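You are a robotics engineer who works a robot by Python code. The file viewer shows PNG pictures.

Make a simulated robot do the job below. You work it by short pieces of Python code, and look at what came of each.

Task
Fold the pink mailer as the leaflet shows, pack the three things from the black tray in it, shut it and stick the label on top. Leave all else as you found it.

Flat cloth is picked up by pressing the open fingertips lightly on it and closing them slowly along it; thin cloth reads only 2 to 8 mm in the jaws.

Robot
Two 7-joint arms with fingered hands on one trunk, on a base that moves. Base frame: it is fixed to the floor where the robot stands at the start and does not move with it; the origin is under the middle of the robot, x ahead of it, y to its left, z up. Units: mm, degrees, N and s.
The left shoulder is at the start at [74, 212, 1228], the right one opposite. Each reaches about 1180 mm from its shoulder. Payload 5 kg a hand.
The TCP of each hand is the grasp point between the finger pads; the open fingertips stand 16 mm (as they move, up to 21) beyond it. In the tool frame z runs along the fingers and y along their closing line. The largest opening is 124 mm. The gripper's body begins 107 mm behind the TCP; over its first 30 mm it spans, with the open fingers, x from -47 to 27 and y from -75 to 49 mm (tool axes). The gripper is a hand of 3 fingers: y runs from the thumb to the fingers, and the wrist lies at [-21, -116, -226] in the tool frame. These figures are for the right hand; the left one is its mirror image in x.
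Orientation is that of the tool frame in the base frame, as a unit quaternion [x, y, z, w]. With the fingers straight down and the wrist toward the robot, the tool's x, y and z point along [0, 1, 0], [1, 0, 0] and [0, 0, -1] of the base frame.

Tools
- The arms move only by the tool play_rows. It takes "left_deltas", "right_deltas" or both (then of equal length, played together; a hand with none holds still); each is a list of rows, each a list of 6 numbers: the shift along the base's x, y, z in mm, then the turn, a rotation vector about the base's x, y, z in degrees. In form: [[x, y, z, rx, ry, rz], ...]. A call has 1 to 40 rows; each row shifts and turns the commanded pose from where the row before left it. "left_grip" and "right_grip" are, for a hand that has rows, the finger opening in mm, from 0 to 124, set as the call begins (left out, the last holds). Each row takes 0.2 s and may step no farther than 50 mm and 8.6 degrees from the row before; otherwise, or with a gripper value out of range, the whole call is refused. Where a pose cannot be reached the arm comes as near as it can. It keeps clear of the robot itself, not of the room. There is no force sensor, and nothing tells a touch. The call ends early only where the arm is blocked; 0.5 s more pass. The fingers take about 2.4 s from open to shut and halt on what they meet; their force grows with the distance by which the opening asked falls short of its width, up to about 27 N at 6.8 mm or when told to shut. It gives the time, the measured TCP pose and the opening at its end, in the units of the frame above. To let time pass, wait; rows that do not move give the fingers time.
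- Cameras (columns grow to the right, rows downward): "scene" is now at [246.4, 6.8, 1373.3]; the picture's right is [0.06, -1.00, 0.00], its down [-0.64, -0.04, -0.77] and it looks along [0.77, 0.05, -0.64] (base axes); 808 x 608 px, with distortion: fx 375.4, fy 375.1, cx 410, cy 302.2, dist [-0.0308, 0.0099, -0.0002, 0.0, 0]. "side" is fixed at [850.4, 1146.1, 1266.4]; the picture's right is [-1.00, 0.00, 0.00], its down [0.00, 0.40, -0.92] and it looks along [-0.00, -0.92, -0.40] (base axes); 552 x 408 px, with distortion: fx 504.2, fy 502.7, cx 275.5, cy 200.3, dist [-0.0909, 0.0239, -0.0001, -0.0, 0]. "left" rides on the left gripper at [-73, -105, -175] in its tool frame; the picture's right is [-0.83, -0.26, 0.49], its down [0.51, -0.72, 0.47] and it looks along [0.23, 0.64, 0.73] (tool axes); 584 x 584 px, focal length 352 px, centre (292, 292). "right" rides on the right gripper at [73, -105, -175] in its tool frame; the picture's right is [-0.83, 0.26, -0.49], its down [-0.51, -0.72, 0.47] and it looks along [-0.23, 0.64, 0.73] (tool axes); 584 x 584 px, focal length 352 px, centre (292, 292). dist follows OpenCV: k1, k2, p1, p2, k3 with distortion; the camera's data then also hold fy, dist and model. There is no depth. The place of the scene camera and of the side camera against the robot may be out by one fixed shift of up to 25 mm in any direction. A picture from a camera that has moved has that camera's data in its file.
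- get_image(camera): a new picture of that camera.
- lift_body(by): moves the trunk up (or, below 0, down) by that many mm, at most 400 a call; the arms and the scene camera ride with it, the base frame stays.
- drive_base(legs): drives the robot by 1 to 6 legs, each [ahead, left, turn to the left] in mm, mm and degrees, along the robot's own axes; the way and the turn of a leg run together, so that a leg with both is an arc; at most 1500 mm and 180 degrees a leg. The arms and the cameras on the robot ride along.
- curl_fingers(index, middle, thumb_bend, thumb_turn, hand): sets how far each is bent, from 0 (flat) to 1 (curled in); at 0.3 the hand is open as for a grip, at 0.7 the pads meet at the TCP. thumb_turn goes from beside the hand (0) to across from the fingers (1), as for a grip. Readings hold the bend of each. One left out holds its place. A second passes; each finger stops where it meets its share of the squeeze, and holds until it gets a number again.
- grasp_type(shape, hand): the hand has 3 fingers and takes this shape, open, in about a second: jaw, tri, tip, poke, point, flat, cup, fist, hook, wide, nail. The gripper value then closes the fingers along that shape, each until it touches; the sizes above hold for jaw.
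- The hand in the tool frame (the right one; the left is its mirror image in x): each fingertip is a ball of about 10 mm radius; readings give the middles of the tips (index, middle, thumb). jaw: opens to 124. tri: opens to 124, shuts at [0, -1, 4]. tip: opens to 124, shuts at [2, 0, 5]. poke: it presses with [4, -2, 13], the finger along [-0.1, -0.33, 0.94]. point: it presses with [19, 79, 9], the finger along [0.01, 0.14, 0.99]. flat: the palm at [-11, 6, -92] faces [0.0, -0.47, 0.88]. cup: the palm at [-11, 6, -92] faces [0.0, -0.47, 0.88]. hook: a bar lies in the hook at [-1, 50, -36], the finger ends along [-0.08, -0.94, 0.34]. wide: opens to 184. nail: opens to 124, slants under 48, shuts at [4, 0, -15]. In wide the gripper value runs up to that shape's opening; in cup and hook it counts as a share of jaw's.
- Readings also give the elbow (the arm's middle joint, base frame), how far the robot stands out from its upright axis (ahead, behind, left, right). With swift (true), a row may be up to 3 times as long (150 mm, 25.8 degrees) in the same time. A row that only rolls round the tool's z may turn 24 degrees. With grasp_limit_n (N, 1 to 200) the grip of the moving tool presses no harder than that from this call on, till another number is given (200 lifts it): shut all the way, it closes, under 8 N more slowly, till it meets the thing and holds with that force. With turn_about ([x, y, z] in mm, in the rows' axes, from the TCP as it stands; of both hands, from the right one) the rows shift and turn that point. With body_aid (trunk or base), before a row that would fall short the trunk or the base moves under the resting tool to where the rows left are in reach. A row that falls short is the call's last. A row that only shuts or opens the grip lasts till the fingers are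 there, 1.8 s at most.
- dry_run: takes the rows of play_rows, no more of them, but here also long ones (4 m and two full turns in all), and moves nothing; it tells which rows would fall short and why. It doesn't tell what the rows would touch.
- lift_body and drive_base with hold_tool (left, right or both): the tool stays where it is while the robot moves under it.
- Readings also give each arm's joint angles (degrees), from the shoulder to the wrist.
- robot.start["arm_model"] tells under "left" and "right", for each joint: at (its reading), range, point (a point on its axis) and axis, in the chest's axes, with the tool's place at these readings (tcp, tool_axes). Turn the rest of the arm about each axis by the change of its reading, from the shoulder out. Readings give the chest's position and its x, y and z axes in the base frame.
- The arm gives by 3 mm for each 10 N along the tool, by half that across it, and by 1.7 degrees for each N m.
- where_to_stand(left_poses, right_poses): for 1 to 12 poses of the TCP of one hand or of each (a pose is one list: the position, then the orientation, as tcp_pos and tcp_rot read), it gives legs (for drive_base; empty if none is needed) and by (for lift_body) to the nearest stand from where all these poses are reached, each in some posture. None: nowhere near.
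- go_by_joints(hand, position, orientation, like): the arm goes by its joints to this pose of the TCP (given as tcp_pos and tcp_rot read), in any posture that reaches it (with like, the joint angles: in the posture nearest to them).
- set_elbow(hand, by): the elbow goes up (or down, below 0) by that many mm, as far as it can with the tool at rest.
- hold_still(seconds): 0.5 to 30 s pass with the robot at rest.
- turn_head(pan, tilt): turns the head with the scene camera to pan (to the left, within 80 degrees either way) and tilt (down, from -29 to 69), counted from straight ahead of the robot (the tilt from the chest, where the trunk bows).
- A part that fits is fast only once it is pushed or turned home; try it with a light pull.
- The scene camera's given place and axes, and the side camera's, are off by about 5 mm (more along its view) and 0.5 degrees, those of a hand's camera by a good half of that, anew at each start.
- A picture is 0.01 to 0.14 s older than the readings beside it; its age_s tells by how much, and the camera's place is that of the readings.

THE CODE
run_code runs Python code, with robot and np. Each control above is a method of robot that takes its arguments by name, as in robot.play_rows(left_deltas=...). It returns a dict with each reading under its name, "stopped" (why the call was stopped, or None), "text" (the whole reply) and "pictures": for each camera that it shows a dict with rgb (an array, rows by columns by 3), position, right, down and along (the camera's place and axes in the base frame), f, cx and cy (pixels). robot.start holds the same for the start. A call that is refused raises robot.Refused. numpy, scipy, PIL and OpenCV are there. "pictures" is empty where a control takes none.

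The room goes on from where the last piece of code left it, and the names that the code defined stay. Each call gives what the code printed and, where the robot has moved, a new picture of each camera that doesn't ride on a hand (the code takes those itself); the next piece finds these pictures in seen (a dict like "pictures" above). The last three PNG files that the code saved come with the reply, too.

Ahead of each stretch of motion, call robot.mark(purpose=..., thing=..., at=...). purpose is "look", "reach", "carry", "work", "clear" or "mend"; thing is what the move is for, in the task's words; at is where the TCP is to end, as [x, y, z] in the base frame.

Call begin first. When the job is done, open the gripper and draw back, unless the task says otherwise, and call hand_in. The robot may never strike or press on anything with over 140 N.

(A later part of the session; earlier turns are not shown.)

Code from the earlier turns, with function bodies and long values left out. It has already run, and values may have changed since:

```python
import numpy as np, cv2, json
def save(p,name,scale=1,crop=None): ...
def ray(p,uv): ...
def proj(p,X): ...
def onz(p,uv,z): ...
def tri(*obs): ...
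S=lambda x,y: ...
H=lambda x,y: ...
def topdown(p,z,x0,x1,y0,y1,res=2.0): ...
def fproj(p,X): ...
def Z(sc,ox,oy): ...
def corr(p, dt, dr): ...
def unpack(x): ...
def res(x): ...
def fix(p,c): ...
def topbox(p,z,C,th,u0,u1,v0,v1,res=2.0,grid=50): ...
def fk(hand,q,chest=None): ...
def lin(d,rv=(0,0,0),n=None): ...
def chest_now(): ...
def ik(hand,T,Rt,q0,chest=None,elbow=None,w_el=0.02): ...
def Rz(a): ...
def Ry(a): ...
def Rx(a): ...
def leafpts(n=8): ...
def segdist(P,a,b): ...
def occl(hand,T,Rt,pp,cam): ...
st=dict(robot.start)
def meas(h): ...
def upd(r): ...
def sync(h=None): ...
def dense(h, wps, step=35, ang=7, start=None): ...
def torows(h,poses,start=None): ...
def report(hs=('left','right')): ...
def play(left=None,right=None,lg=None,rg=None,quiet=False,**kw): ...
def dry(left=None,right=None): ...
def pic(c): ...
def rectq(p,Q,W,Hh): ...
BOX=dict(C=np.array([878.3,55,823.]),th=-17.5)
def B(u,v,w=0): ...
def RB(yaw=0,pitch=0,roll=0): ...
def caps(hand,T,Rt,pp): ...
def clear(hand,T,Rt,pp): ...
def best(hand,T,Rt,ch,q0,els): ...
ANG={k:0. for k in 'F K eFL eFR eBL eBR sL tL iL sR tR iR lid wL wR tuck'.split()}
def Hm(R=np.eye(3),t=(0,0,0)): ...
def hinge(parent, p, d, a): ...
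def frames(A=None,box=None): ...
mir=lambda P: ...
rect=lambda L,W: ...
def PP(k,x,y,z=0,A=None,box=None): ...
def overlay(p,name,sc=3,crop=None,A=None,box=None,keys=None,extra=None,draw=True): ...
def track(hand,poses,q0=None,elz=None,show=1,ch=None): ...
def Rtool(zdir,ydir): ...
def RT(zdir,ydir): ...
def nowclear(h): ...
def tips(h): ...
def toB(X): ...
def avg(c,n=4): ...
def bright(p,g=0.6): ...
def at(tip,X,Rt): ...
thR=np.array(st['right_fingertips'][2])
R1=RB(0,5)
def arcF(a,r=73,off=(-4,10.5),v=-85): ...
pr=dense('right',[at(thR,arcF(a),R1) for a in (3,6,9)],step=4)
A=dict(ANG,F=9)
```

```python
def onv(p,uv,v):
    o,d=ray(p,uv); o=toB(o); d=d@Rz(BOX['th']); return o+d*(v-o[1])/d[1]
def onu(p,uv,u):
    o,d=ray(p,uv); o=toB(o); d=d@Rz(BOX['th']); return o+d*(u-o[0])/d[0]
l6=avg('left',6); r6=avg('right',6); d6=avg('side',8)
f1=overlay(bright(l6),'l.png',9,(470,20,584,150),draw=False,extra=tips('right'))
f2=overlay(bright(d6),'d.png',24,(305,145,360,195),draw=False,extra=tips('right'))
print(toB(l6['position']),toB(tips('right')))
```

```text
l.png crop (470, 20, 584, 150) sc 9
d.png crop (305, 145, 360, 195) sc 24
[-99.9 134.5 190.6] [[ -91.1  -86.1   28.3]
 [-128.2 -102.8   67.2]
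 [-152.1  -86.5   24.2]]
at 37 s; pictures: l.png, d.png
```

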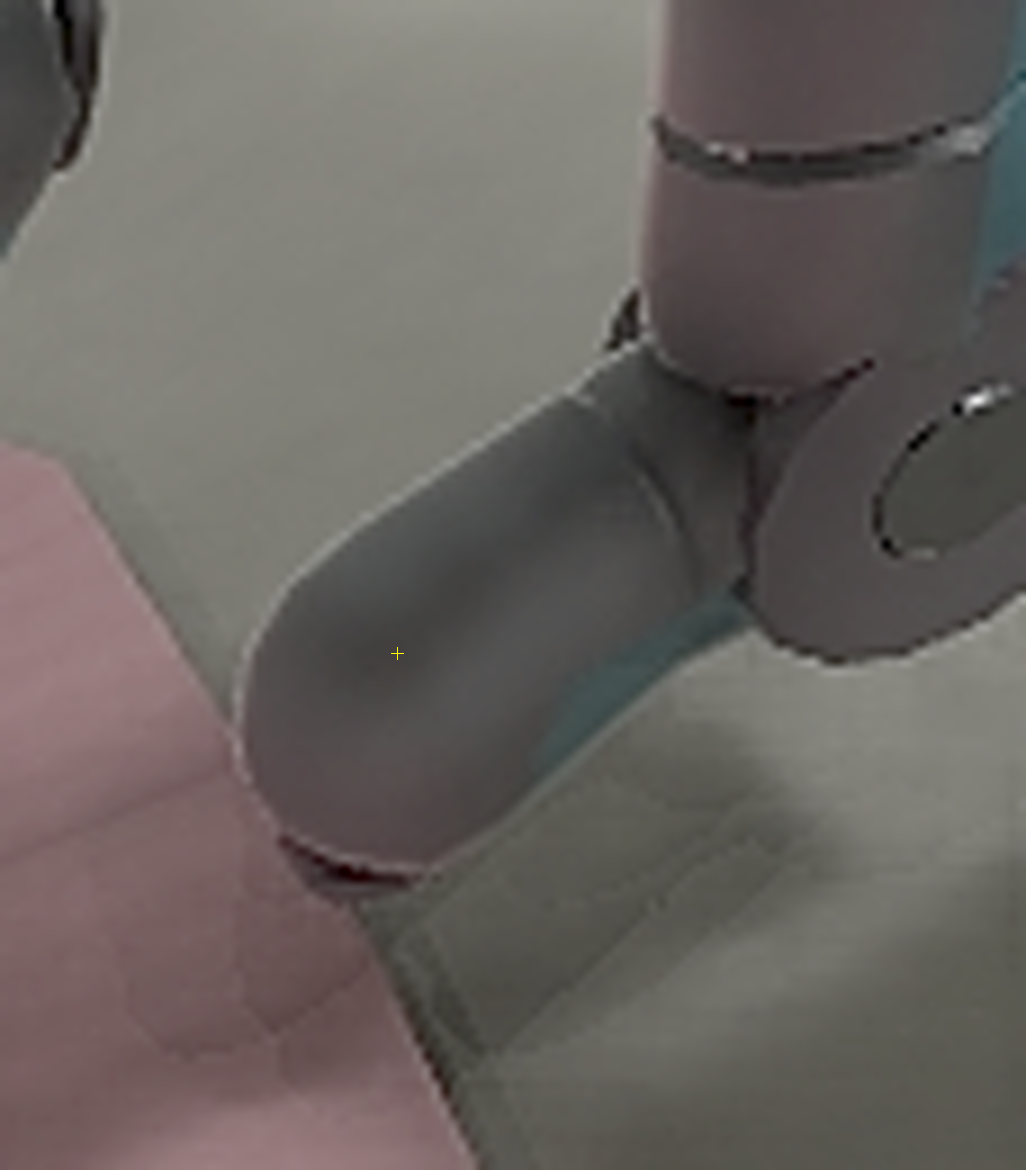

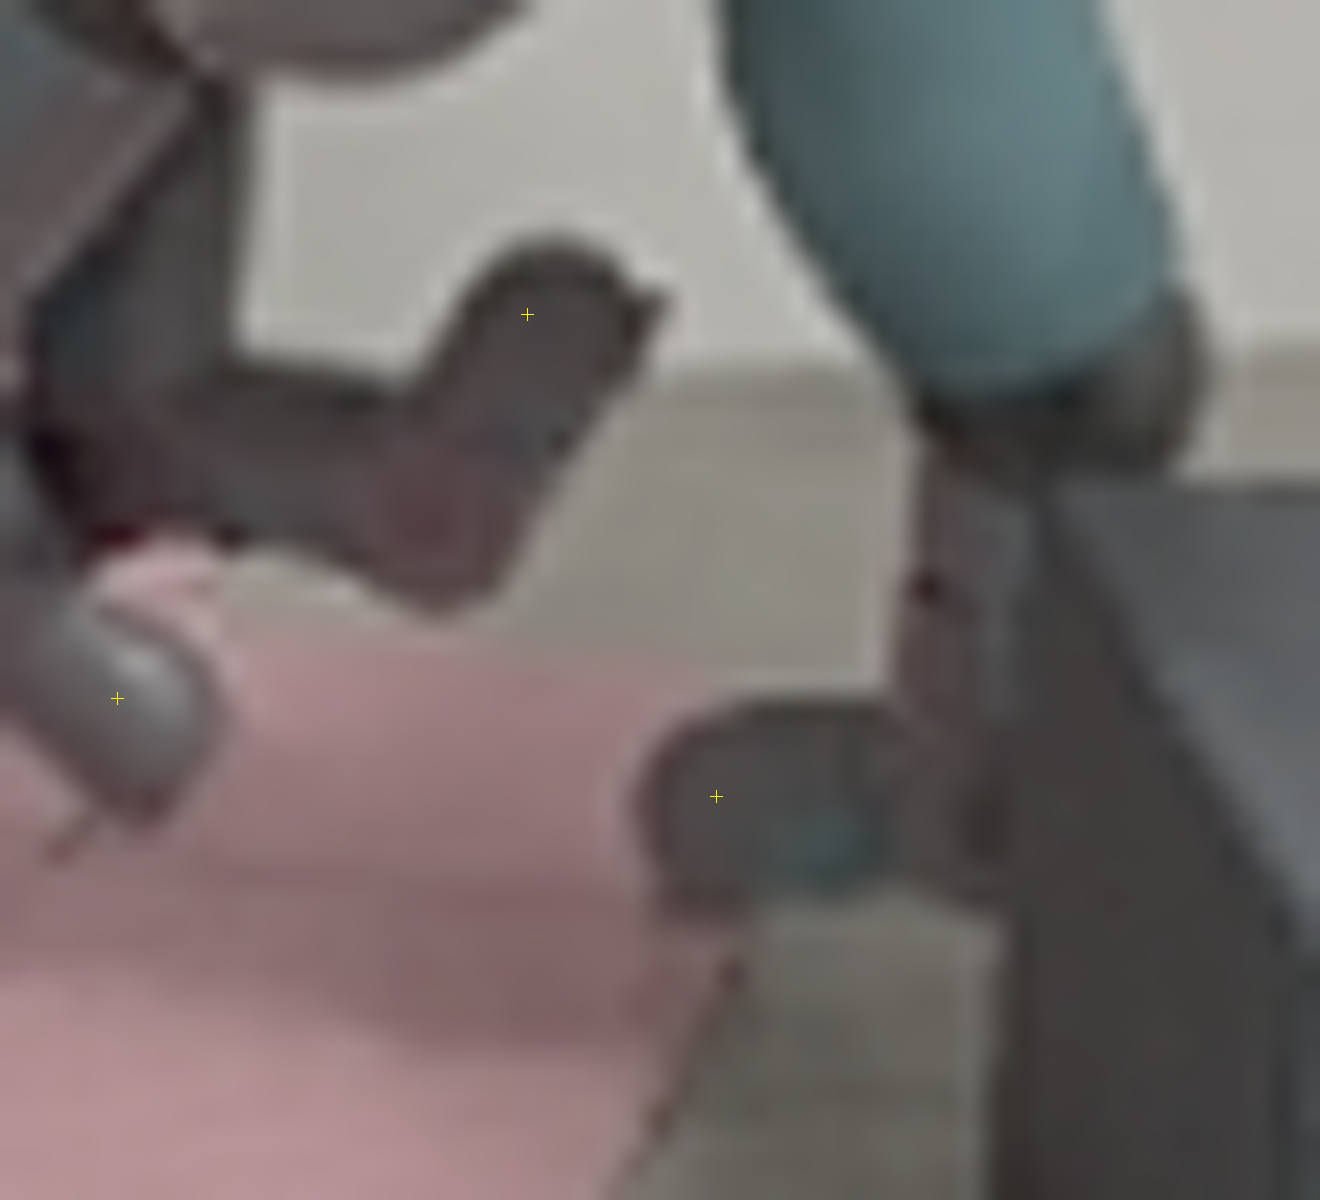

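```python
robot.mark(purpose='mend',thing='front wall of the pink mailer',at=[float(x) for x in B(-135,-85,0)])
r=upd(robot.curl_fingers(index=0.95,hand='right')); print(st['right_fingertips'],st['right_bend'])
thR=np.array([3.3,-31.5,-15.6]); R1=RB(0,-12)
pr=dense('right',[at(thR,B(-166,-85,20),R1),at(thR,B(-167,-85,14),R1)],step=8,ang=5)
r=play(right=pr); print(toB(tips('right')),st['right_fingertips'])
overlay(bright(avg('left')),'l.png',6,(400,0,584,190),extra=tips('right'),keys=['F'])
overlay(bright(avg('side')),'d.png',14,(285,130,375,200),draw=False,extra=tips('right'))
```

```text
[[9.1, -3.8, -34.8], [-13.4, -3.5, -57.2], [3.0, -30.9, -16.4]] [0.84, 0.93, 0.5, 1.0]
right tcp [719.5  12.5 815.6] err [ 0.7 -0.2  0.4] [-0.3 -0.1 -0. ] grip 31.7 elbow [597.1, -426.2, 1059.4] q [51.4, 33.5, -84.0, 123.1, 20.7, -99.0, 101.2]
[[-139.7  -79.9   53.5]
 [-130.3 -101.4   49.4]
 [-165.5  -85.2   15. ]] [[8.1, -13.5, -59.4], [-13.4, -3.5, -57.2], [3.0, -30.9, -16.4]]
l.png crop (400, 0, 584, 190) sc 6
d.png crop (285, 130, 375, 200) sc 14
at 39 s; pictures: scene, side, l.png, d.png
```

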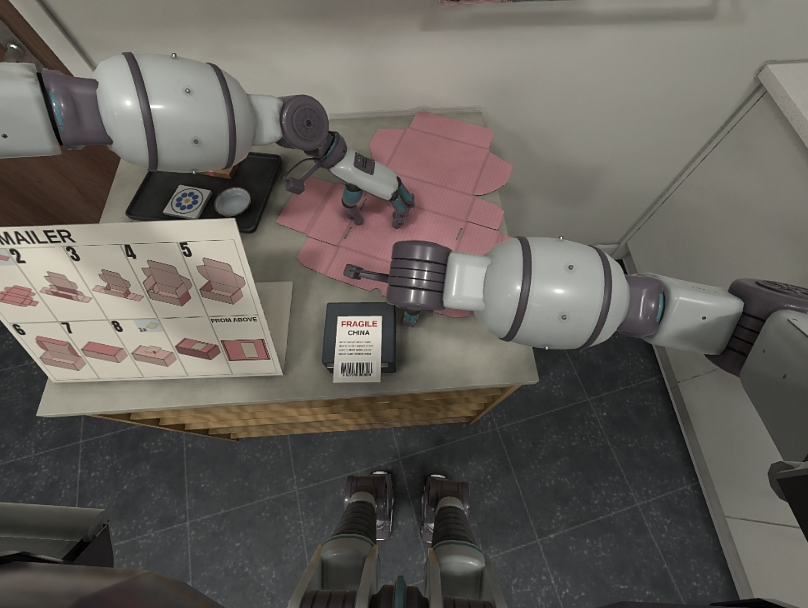

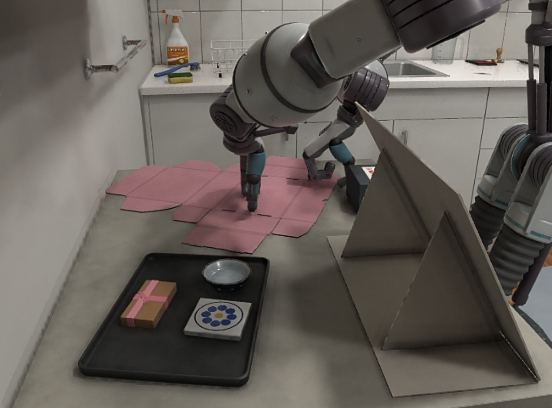

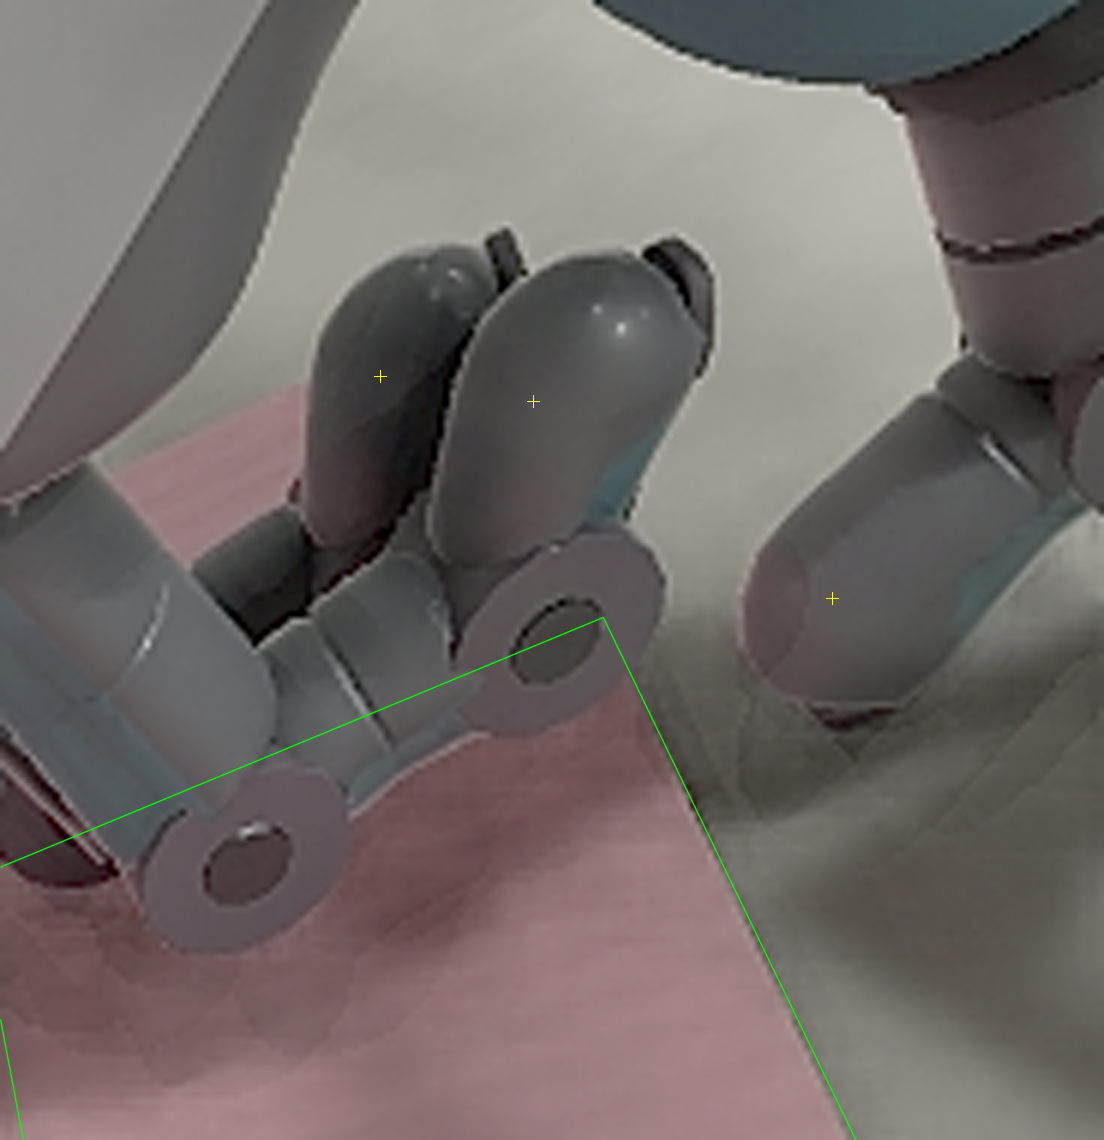

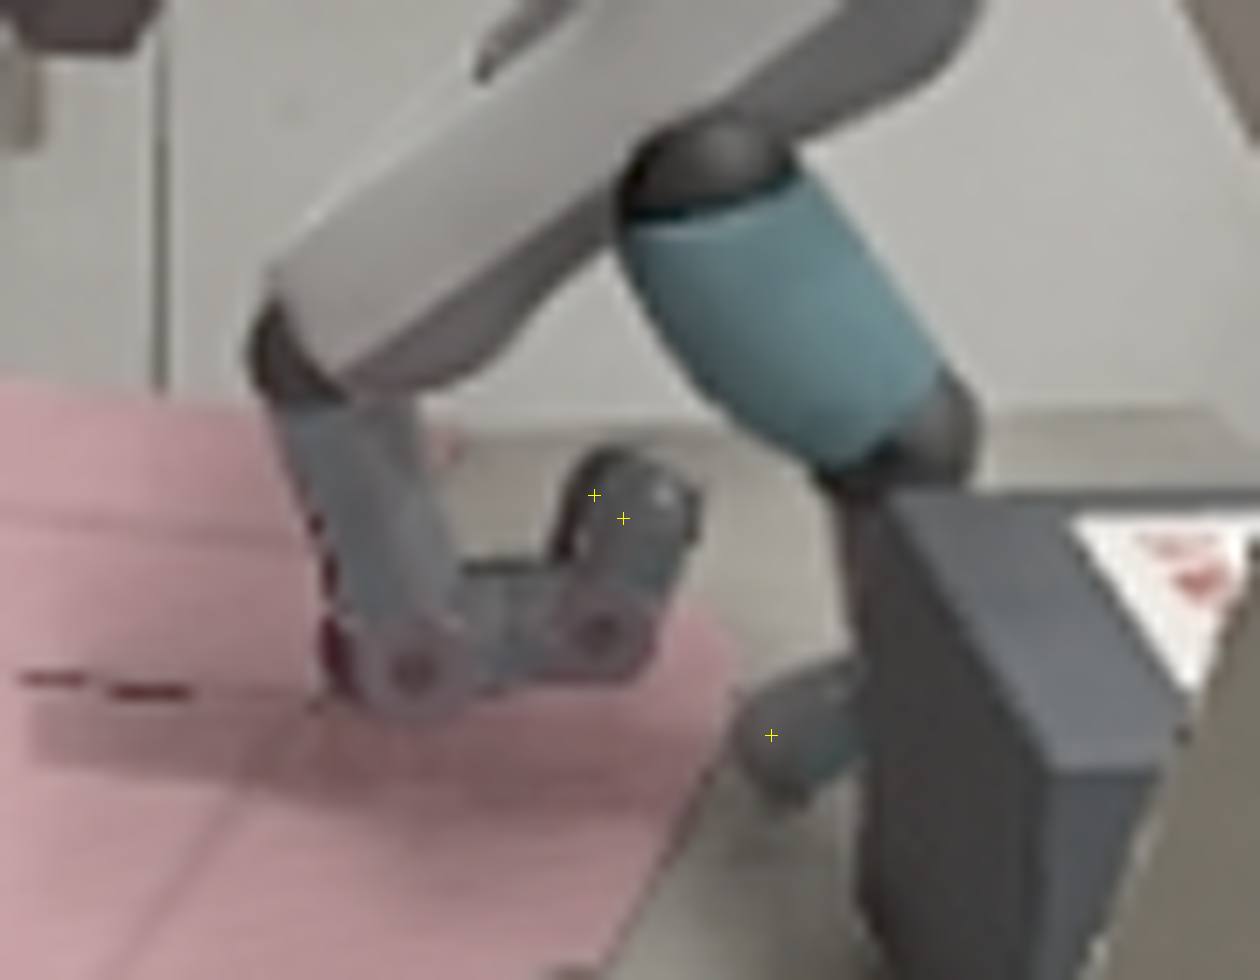

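```python
pr=dense('right',[at(thR,B(-165,-85,8),R1)],step=2.5)
r=play(right=pr); print(toB(tips('right'))[2],st['right_fingertips'])
overlay(bright(avg('left')),'a.png',8,(470,40,584,170),extra=tips('right'),keys=['F'])
pr=dense('right',[at(thR,B(-151,-85,8),R1)],step=2.5)
r=play(right=pr); print(toB(tips('right'))[2],st['right_fingertips'])
overlay(bright(avg('left')),'l.png',8,(470,40,584,170),extra=tips('right'),keys=['F'])
```

```text
right tcp [721.4  11.4 809.8] err [ 0.7 -0.7  0.6] [-0.3 -0.1 -0. ] grip 31.7 elbow [595.2, -425.8, 1057.9] q [51.1, 33.6, -84.0, 122.5, 20.3, -98.2, 100.9]
[-163.4  -85.6    9.2] [[8.1, -13.5, -59.4], [-13.4, -3.5, -57.2], [3.0, -30.9, -16.4]]
a.png crop (470, 40, 584, 170) sc 8
right tcp [734.2   6.1 810.7] err [ 0.2 -1.8  1.5] [-0.2  0.  -0.1] grip 32.5 elbow [596.3, -430.7, 1063.0] q [51.5, 34.0, -83.2, 121.4, 21.1, -97.1, 99.8]
[-150.2  -87.3    9.7] [[8.1, -13.5, -59.4], [-13.4, -3.5, -57.2], [2.5, -31.4, -15.8]]
l.png crop (470, 40, 584, 170) sc 8
at 42 s; pictures: scene, side, a.png, l.png
```

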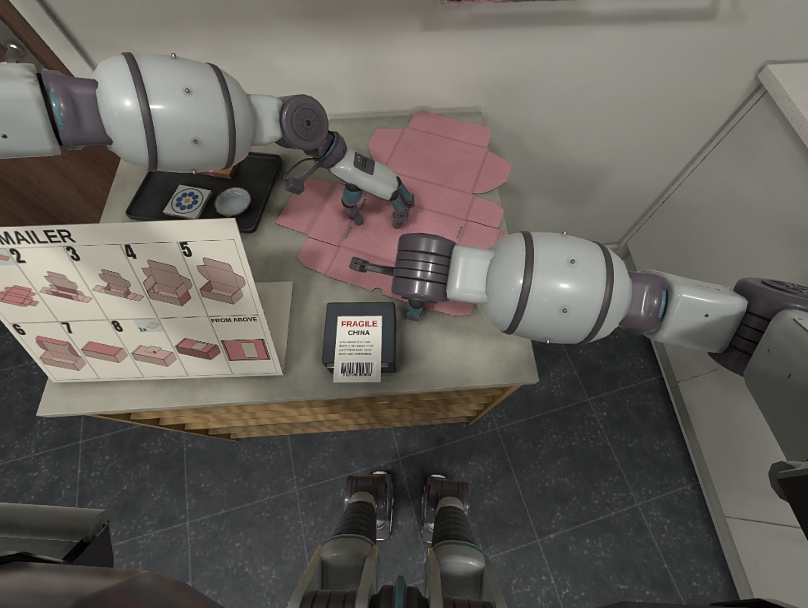

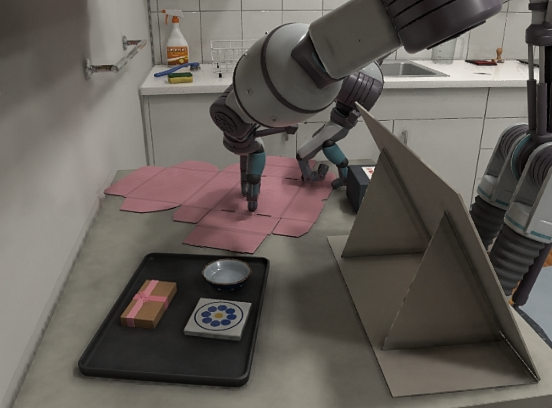

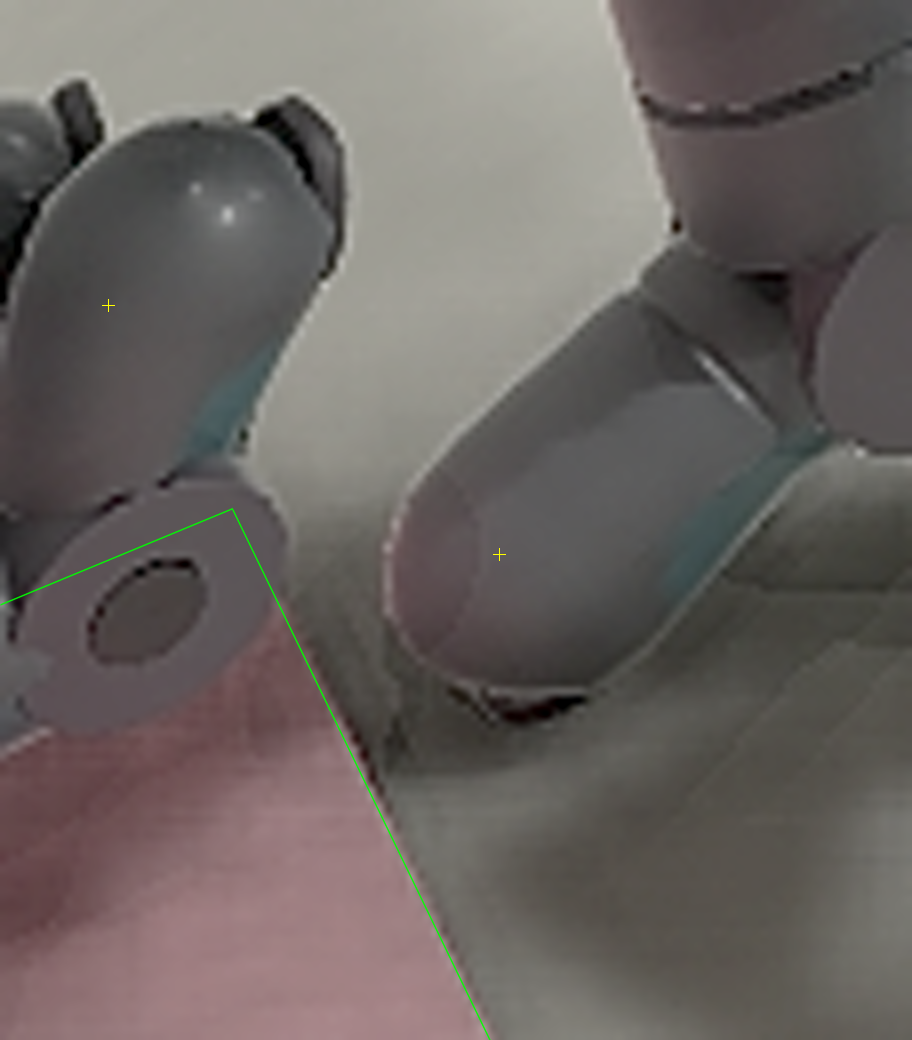

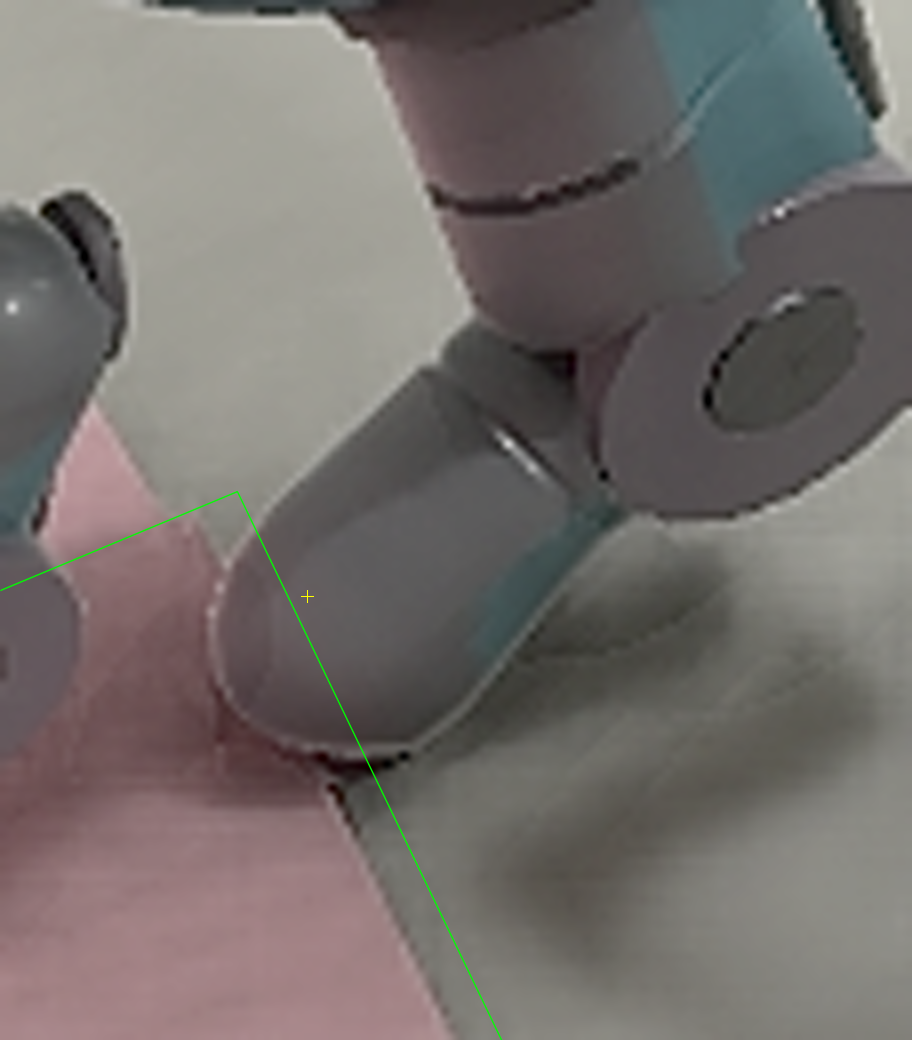

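```python
robot.mark(purpose='work',thing='front wall of the pink mailer',at=[float(x) for x in B(-50,-85,60)])
def arcF(a,r=71.5,off=(-2,10.5),v=-85): return B(-77-r*np.cos(np.radians(a))+off[0],v,-2+r*np.sin(np.radians(a))+off[1])
pr=dense('right',[at(thR,arcF(a),R1) for a in (2,5,9,13)],step=5)
r=play(right=pr); print(toB(tips('right'))[2],st['right_fingertips'])
A=dict(ANG,F=13)
overlay(bright(avg('left')),'l.png',2,(0,0,584,584),A=A,keys=['F','eFL','eFR','floor'])
overlay(avg('side'),'d.png',8,(250,140,380,250),A=A,keys=['F','eFL','floor'])
```

```text
right tcp [736.2   7.7 825.4] err [-0.1  0.5 -0.4] [-0.3 -0.1 -0. ] grip 32.0 elbow [597.7, -429.0, 1066.3] q [52.1, 34.0, -82.2, 122.6, 22.1, -98.6, 99.4]
[-148.9  -84.9   24.1] [[8.1, -13.5, -59.4], [-13.4, -3.5, -57.2], [2.8, -31.5, -15.6]]
l.png crop (0, 0, 584, 584) sc 2
d.png crop (250, 140, 380, 250) sc 8
at 44 s; pictures: scene, side, l.png, d.png
```

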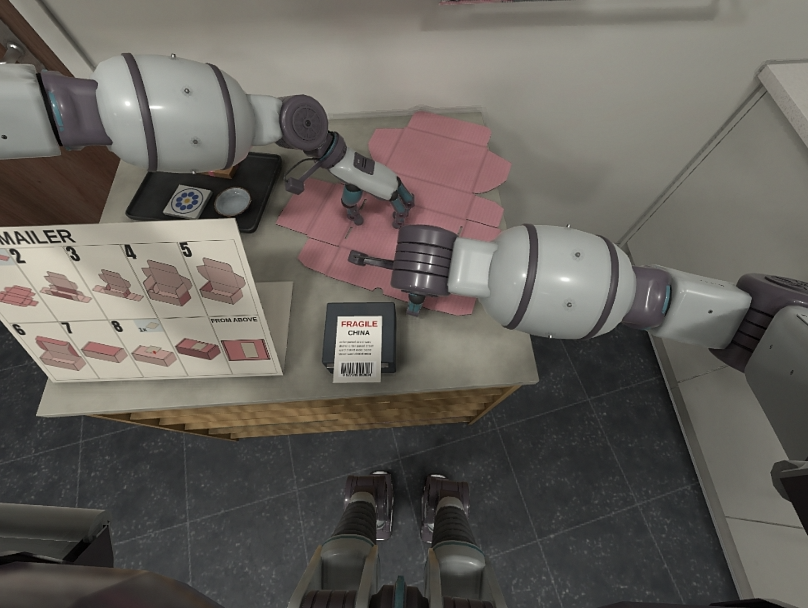

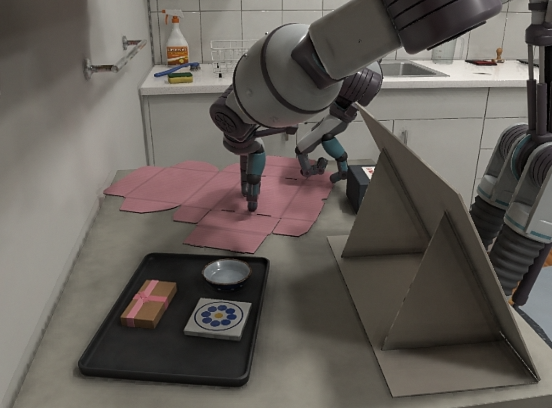

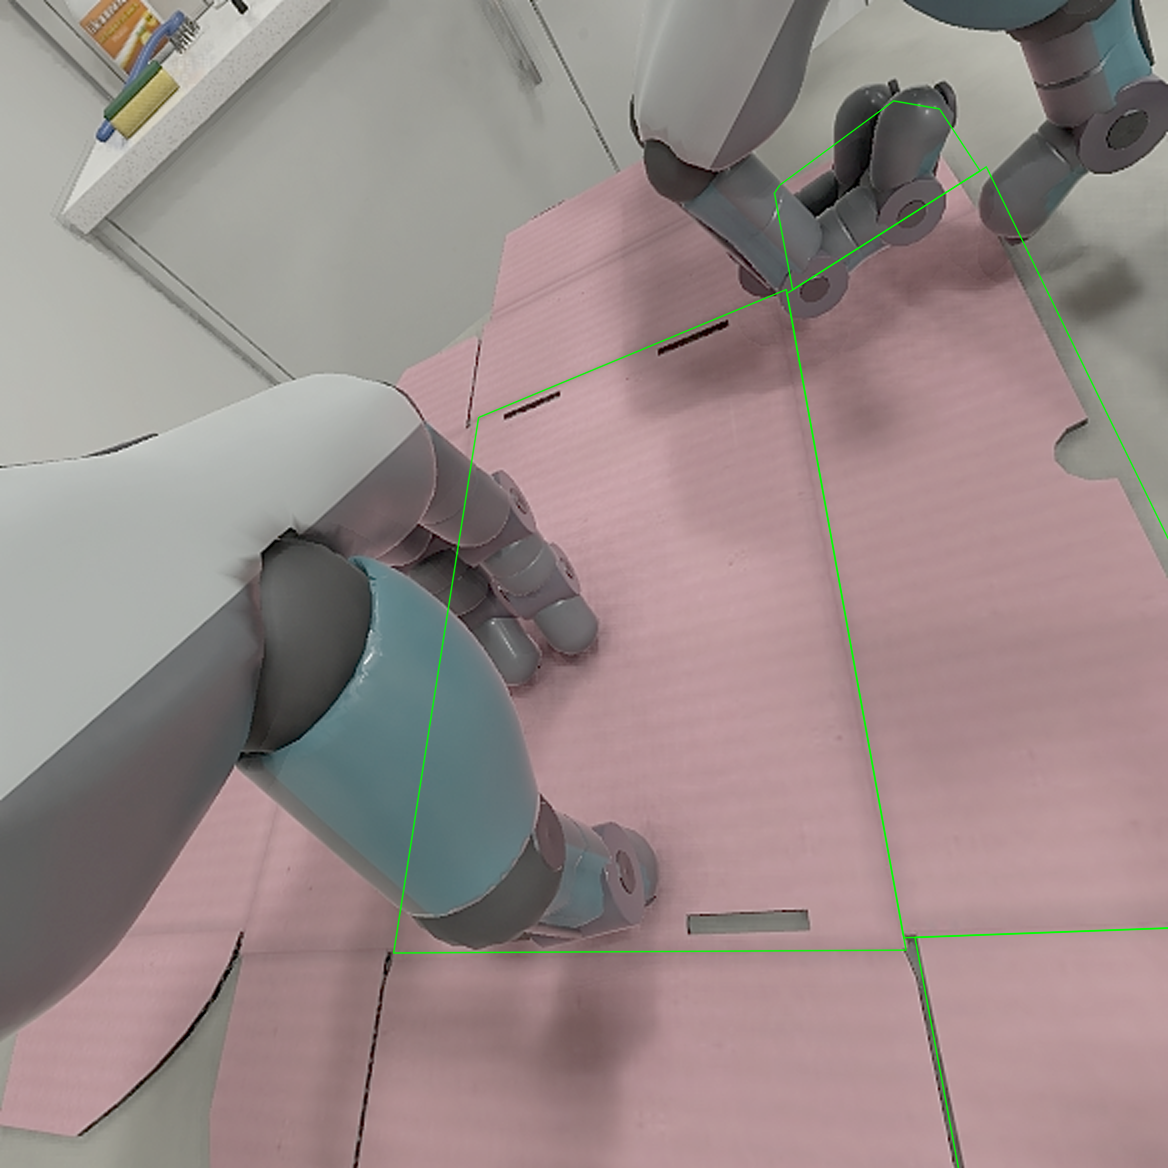

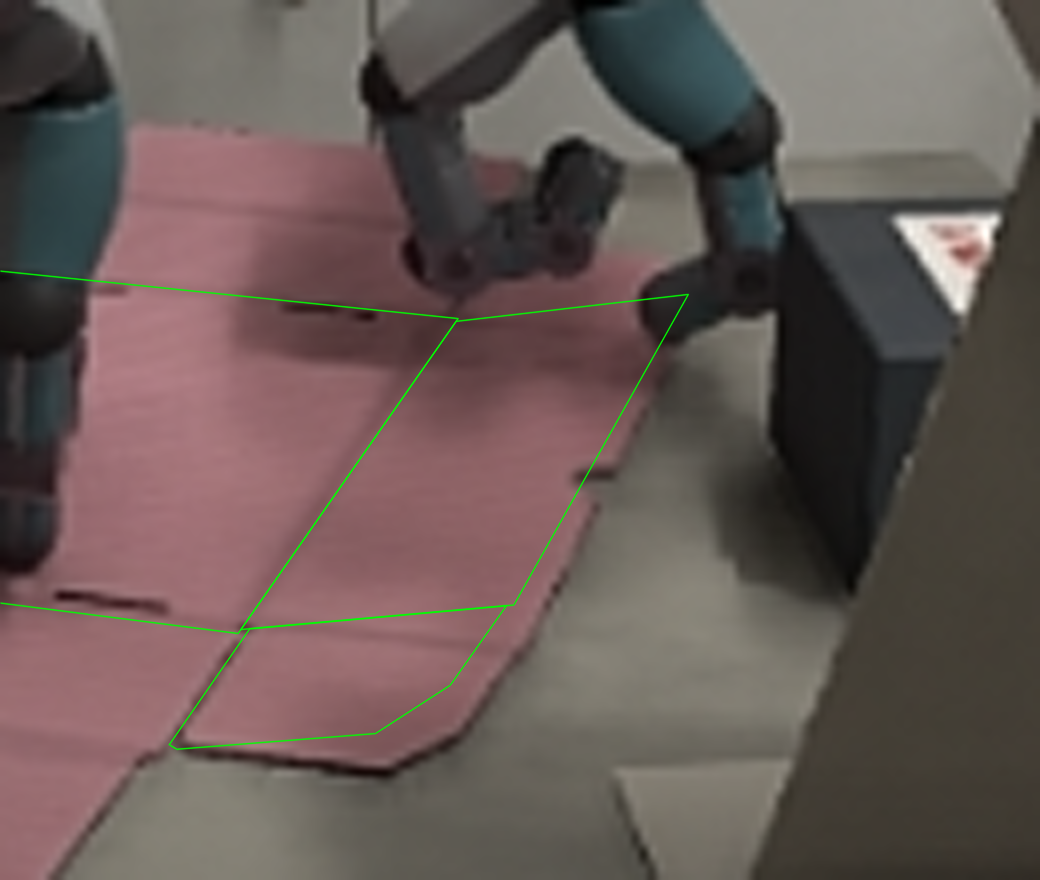

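```python
def pinkness(rgb):
    f=rgb.astype(np.float32); return (f[...,0]-f[...,1])/(f.sum(2)/3+15)
# free (cut) edges of each panel, as index pairs into POLY
FREE={'F':[(1,2)],'K':[],'eFL':[(2,3),(3,4),(4,5)],'eFR':[(2,3),(3,4),(4,5)],'eBL':[(2,3),(3,4),(4,5)],'eBR':[(2,3),(3,4),(4,5)],'iL':[(0,1),(5,6),(10,11)],'iR':[(0,1),(5,6),(10,11)],'tuck':[(0,1),(3,4),(6,7)],'wL':[(3,4),(4,5),(5,6)],'wR':[(3,4),(4,5),(5,6)]}
l7=avg('left'); s7=avg('scene'); d7=avg('side',6); r7=avg('right')
f1=overlay(bright(l7),'l.png',4,(240,130,584,490),keys=['F','floor'],draw=False)
f2=overlay(bright(r7),'r.png',3,(0,100,400,584),keys=['F','floor','eFL'],draw=True)
f3=overlay(s7,'s.png',None)
```

```text
l.png crop (240, 130, 584, 490) sc 4
r.png crop (0, 100, 400, 584) sc 3
s.png crop (255, 91, 556, 337) sc 4.651
at 44 s; pictures: l.png, r.png, s.png
```

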